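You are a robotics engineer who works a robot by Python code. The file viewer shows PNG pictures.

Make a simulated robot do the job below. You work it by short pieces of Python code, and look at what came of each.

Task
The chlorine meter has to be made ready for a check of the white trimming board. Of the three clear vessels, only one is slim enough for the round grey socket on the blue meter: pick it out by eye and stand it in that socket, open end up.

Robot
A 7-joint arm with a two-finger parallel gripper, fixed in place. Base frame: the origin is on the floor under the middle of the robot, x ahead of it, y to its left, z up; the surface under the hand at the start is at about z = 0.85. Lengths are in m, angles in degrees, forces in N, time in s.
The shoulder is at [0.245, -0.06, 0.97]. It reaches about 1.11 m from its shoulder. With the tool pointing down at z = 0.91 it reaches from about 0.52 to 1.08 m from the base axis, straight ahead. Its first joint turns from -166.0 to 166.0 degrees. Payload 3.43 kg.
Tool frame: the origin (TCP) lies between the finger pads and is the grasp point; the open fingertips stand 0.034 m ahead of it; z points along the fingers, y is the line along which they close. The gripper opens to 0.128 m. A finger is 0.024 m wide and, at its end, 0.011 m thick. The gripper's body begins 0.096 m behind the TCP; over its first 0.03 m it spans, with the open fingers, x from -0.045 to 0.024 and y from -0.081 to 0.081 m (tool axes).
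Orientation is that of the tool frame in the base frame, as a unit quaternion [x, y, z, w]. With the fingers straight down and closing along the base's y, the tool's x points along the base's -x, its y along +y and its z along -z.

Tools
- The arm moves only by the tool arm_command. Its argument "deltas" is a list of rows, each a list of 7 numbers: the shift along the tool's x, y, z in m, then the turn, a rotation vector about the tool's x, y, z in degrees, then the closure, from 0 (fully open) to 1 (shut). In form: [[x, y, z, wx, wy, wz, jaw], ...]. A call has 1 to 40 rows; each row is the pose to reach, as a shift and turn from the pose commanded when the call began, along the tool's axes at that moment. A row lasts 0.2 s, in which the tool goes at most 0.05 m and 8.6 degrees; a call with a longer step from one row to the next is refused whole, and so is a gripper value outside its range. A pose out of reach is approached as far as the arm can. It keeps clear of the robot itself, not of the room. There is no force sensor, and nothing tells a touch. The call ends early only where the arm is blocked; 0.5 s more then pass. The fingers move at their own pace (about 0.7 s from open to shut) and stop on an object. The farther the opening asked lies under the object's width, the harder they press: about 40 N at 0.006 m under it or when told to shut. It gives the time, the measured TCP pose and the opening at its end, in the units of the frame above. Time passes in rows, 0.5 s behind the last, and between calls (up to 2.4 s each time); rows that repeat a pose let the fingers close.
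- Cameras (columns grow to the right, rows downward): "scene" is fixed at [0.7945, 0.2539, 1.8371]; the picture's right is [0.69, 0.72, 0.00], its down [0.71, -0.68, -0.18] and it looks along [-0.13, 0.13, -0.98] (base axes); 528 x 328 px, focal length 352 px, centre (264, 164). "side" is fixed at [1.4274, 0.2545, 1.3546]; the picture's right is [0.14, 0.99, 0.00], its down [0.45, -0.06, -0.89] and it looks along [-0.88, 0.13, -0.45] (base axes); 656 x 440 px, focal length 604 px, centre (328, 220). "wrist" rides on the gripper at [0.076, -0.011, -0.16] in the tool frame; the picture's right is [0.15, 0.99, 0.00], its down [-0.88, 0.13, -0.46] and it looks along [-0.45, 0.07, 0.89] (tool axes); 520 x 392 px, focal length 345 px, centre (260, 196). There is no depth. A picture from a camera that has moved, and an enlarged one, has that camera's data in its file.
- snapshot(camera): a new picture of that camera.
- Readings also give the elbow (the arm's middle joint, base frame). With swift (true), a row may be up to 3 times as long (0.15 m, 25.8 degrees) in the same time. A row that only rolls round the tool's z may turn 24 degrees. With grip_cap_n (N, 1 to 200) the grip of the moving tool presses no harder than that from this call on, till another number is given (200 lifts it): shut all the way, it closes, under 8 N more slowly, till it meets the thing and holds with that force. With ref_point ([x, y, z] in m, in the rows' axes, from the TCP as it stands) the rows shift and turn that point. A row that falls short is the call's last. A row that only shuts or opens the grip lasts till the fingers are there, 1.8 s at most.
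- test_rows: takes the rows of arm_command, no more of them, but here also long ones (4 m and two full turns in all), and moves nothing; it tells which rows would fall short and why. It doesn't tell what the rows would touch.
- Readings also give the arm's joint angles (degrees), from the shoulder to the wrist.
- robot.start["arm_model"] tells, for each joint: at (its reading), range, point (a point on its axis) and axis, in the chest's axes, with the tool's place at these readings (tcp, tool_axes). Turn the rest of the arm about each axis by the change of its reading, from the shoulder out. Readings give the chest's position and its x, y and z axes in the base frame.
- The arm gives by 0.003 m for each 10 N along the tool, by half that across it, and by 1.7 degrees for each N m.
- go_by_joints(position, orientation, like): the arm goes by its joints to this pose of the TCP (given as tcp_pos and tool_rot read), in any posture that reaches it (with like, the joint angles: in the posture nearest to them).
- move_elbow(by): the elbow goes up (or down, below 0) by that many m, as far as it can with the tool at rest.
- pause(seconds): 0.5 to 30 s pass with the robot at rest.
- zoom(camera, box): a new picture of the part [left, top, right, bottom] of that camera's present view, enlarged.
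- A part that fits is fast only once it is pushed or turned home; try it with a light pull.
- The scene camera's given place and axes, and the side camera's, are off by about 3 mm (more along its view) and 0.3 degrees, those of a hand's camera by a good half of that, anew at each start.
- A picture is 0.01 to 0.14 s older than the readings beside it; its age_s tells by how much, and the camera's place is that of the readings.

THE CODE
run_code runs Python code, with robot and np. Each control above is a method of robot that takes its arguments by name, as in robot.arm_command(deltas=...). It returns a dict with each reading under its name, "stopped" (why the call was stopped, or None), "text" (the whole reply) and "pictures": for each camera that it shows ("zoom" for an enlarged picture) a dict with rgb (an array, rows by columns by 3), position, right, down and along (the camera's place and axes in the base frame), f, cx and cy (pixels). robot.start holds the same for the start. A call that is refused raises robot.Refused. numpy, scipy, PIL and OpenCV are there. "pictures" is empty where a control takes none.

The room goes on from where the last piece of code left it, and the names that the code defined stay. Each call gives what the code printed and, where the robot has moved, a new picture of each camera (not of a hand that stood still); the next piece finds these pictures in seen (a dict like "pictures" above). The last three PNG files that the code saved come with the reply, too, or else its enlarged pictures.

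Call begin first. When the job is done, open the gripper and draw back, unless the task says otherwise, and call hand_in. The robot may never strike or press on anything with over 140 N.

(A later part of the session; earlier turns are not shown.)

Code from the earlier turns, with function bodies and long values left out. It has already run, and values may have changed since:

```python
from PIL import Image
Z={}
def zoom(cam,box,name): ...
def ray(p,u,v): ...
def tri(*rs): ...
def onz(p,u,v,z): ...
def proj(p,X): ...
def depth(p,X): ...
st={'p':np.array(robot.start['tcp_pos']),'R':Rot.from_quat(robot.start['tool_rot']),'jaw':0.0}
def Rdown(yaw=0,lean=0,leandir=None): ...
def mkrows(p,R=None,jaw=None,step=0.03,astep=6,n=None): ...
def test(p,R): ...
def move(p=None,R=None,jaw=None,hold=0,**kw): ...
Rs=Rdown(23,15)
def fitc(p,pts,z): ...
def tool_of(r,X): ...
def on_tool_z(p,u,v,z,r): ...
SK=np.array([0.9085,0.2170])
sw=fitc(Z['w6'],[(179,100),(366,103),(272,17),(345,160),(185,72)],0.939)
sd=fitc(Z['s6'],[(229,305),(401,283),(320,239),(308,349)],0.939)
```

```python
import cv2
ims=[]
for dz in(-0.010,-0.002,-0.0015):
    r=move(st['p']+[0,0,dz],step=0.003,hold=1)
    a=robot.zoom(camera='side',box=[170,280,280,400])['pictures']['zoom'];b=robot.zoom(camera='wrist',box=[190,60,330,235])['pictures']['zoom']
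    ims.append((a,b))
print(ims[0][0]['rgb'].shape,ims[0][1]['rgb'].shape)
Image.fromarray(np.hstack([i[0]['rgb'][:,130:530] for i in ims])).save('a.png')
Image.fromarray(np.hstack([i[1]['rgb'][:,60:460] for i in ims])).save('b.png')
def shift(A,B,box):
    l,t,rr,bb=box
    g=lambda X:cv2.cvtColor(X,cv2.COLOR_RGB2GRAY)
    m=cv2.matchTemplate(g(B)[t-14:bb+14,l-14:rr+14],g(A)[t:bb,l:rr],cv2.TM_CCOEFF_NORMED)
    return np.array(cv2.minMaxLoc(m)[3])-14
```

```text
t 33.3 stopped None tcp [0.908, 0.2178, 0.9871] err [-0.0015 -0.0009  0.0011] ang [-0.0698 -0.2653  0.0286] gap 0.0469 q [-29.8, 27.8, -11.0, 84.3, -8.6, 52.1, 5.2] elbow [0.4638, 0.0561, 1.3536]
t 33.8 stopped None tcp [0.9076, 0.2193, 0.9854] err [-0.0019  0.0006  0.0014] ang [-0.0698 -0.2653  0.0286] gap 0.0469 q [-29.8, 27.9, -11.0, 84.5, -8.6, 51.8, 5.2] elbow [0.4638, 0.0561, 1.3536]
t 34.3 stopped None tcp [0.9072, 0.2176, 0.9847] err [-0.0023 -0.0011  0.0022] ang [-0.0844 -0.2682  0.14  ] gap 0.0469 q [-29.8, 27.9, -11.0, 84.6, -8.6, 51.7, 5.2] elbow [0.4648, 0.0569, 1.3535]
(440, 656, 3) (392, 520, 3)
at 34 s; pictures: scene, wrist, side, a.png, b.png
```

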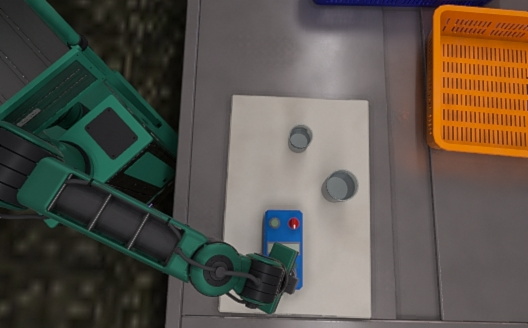

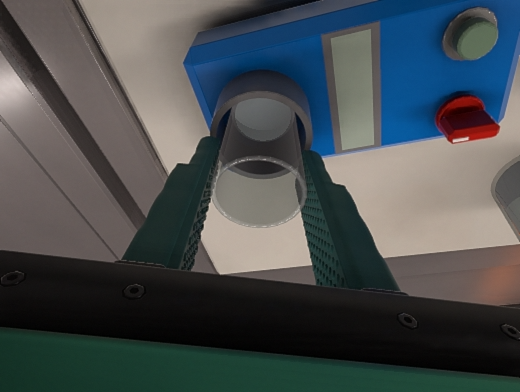

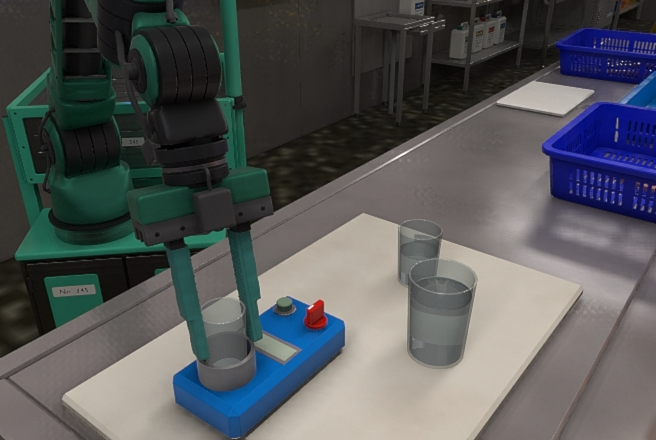

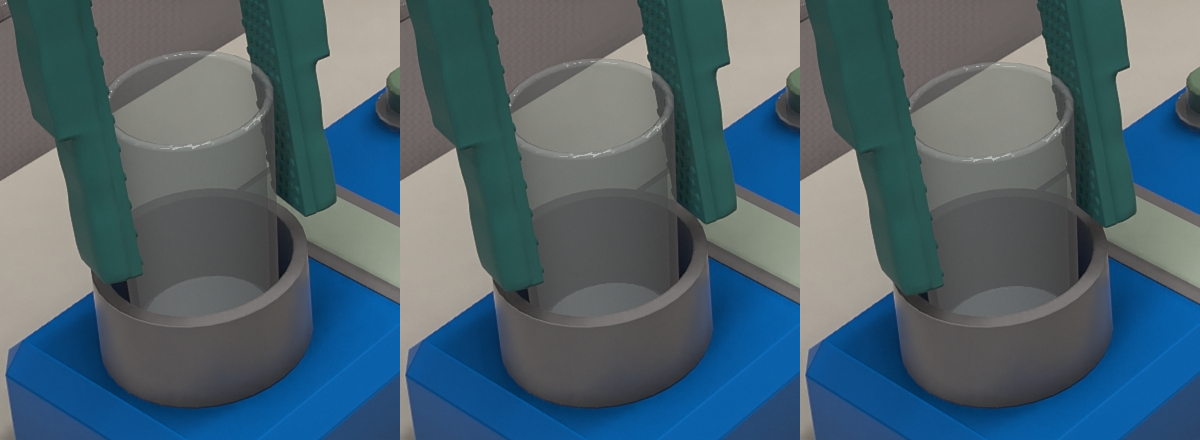

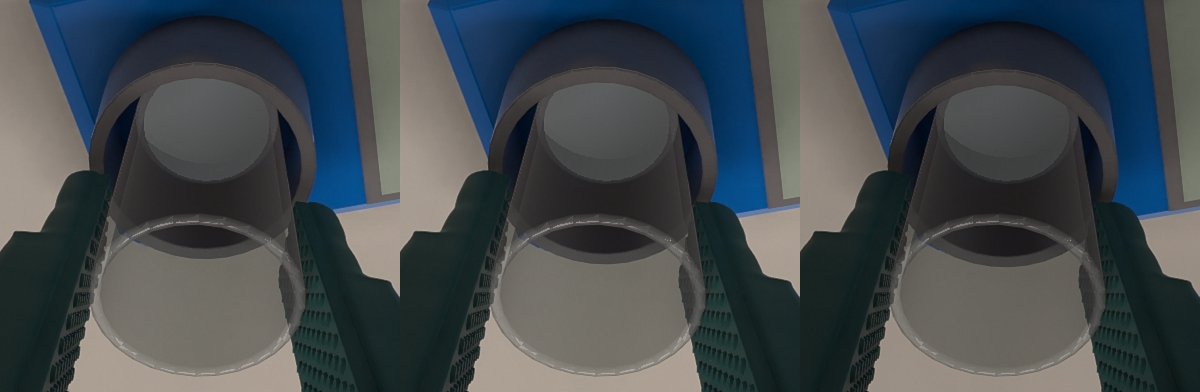

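```python
r=move(st['p']+[0,0,-0.001],step=0.003,hold=1)
a=robot.zoom(camera='side',box=[170,280,280,400])['pictures']['zoom'];b=robot.zoom(camera='wrist',box=[190,60,330,235])['pictures']['zoom']
ims.append((a,b))
for i in range(3):
    A,B=ims[i][0]['rgb'],ims[i+1][0]['rgb']
    print('rim',shift(A,B,(270,135,370,170)),'finger',shift(A,B,(435,30,475,90)))
Image.fromarray(np.hstack([i[0]['rgb'][:,130:530] for i in ims[2:]])).save('a.png')
```

```text
t 34.8 stopped None tcp [0.9072, 0.2176, 0.9847] err [-0.0023 -0.0011  0.0032] ang [-0.0844 -0.2682  0.14  ] gap 0.0469 q [-29.7, 27.9, -11.0, 84.6, -8.7, 51.6, 5.2] elbow [0.4648, 0.0569, 1.3535]
rim [1 8] finger [0 8]
rim [-1  4] finger [0 4]
rim [-1  1] finger [0 1]
at 35 s; pictures: scene, wrist, side, a.png
```

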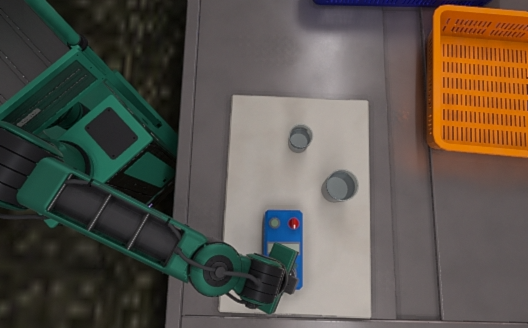

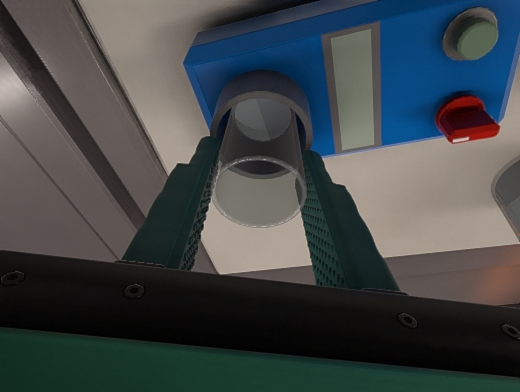

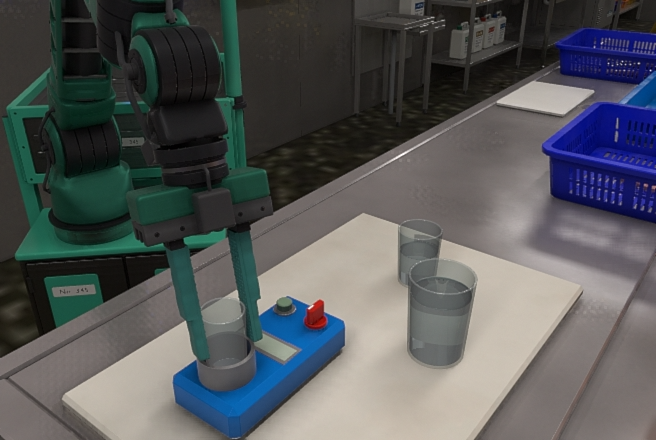

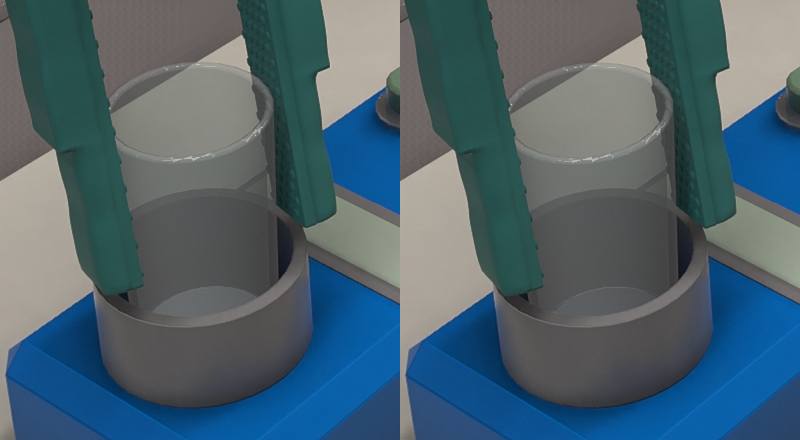

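```python
r=move(st['p']+[0,0,0.001],step=0.003)
r=move(jaw=0.35,hold=4)
print(r['finger_gap'])
if r['finger_gap']>0.07:
    r=move(st['p']-Rs.apply([0,0,0.08]),step=0.015)
    p=zoom('wrist',[170,50,350,235],'w8')
    r=move([0.72,0.20,1.16],jaw=0.0,step=0.03,hold=2)
    p=zoom('side',[160,280,360,440],'s8')
    p=zoom('scene',[230,195,340,305],'c8')
```

```text
t 35.1 stopped None tcp [0.9072, 0.2176, 0.9847] err [-0.0023 -0.0011  0.0022] ang [-0.0844 -0.2682  0.14  ] gap 0.0469 q [-29.7, 27.9, -11.0, 84.6, -8.7, 51.6, 5.2] elbow [0.4648, 0.0569, 1.3535]
t 36.7 stopped None tcp [0.9071, 0.2173, 0.9842] err [-0.0024 -0.0014  0.0017] ang [-0.0844 -0.2682  0.14  ] gap 0.0831 q [-29.7, 27.9, -11.0, 84.6, -8.7, 51.7, 5.2] elbow [0.4648, 0.0569, 1.3535]
0.0831
t 38.4 stopped None tcp [0.8876, 0.2098, 1.0609] err [-0.0028 -0.0008  0.0011] ang [-0.1034 -0.0249 -0.0994] gap 0.0831 q [-29.5, 22.9, -10.5, 81.5, -8.9, 59.8, 5.6] elbow [0.4354, 0.0378, 1.3734]
w8 2.12 times; it has an f, cx and cy of its own 731.0 260.0 309.4
t 40.4 stopped None tcp [0.7177, 0.1985, 1.162] err [-0.0023 -0.0015  0.002 ] ang [-0.0294  0.106   0.0296] gap 0.1279 q [-40.5, 1.3, -9.0, 96.1, 5.9, 67.0, 2.8] elbow [0.288, -0.0333, 1.4262]
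s8 2.75 times; it has an f, cx and cy of its own 1662.2 515.0 -165.0
c8 2.98 times; it has an f, cx and cy of its own 1049.1 201.4 -92.4
at 40 s; pictures: scene, wrist, side, 082_zoom.png, 084_zoom.png, 085_zoom.png
```

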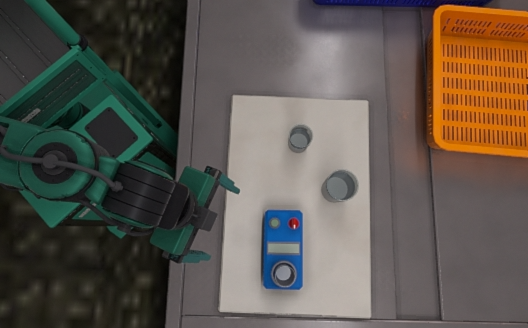

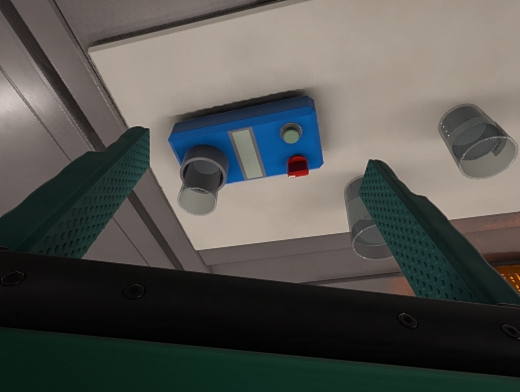

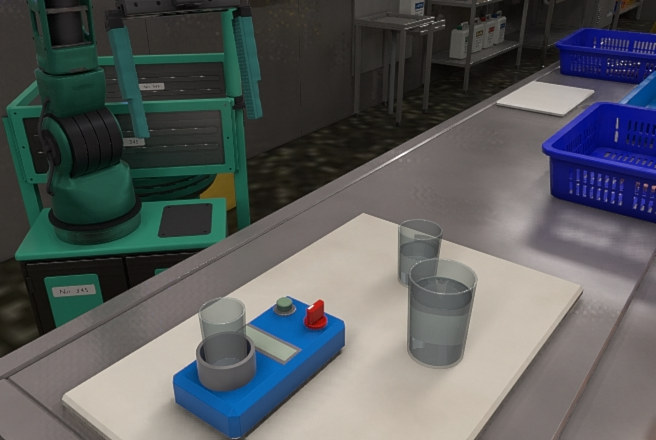

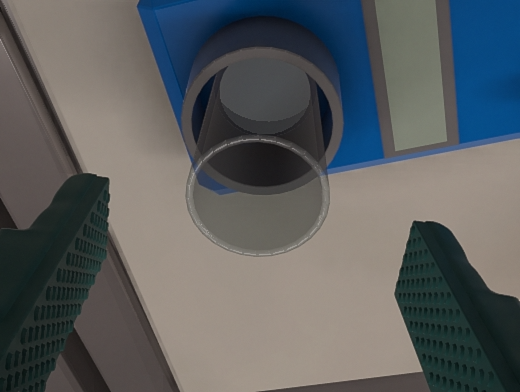

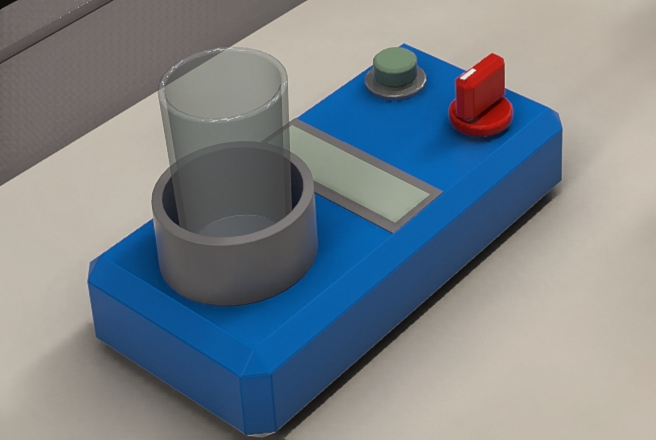

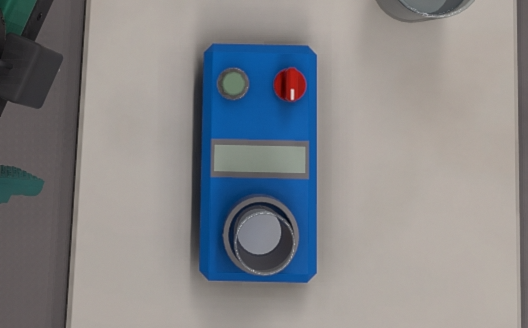

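Request:
hand_in()

```text
Handed in.
```

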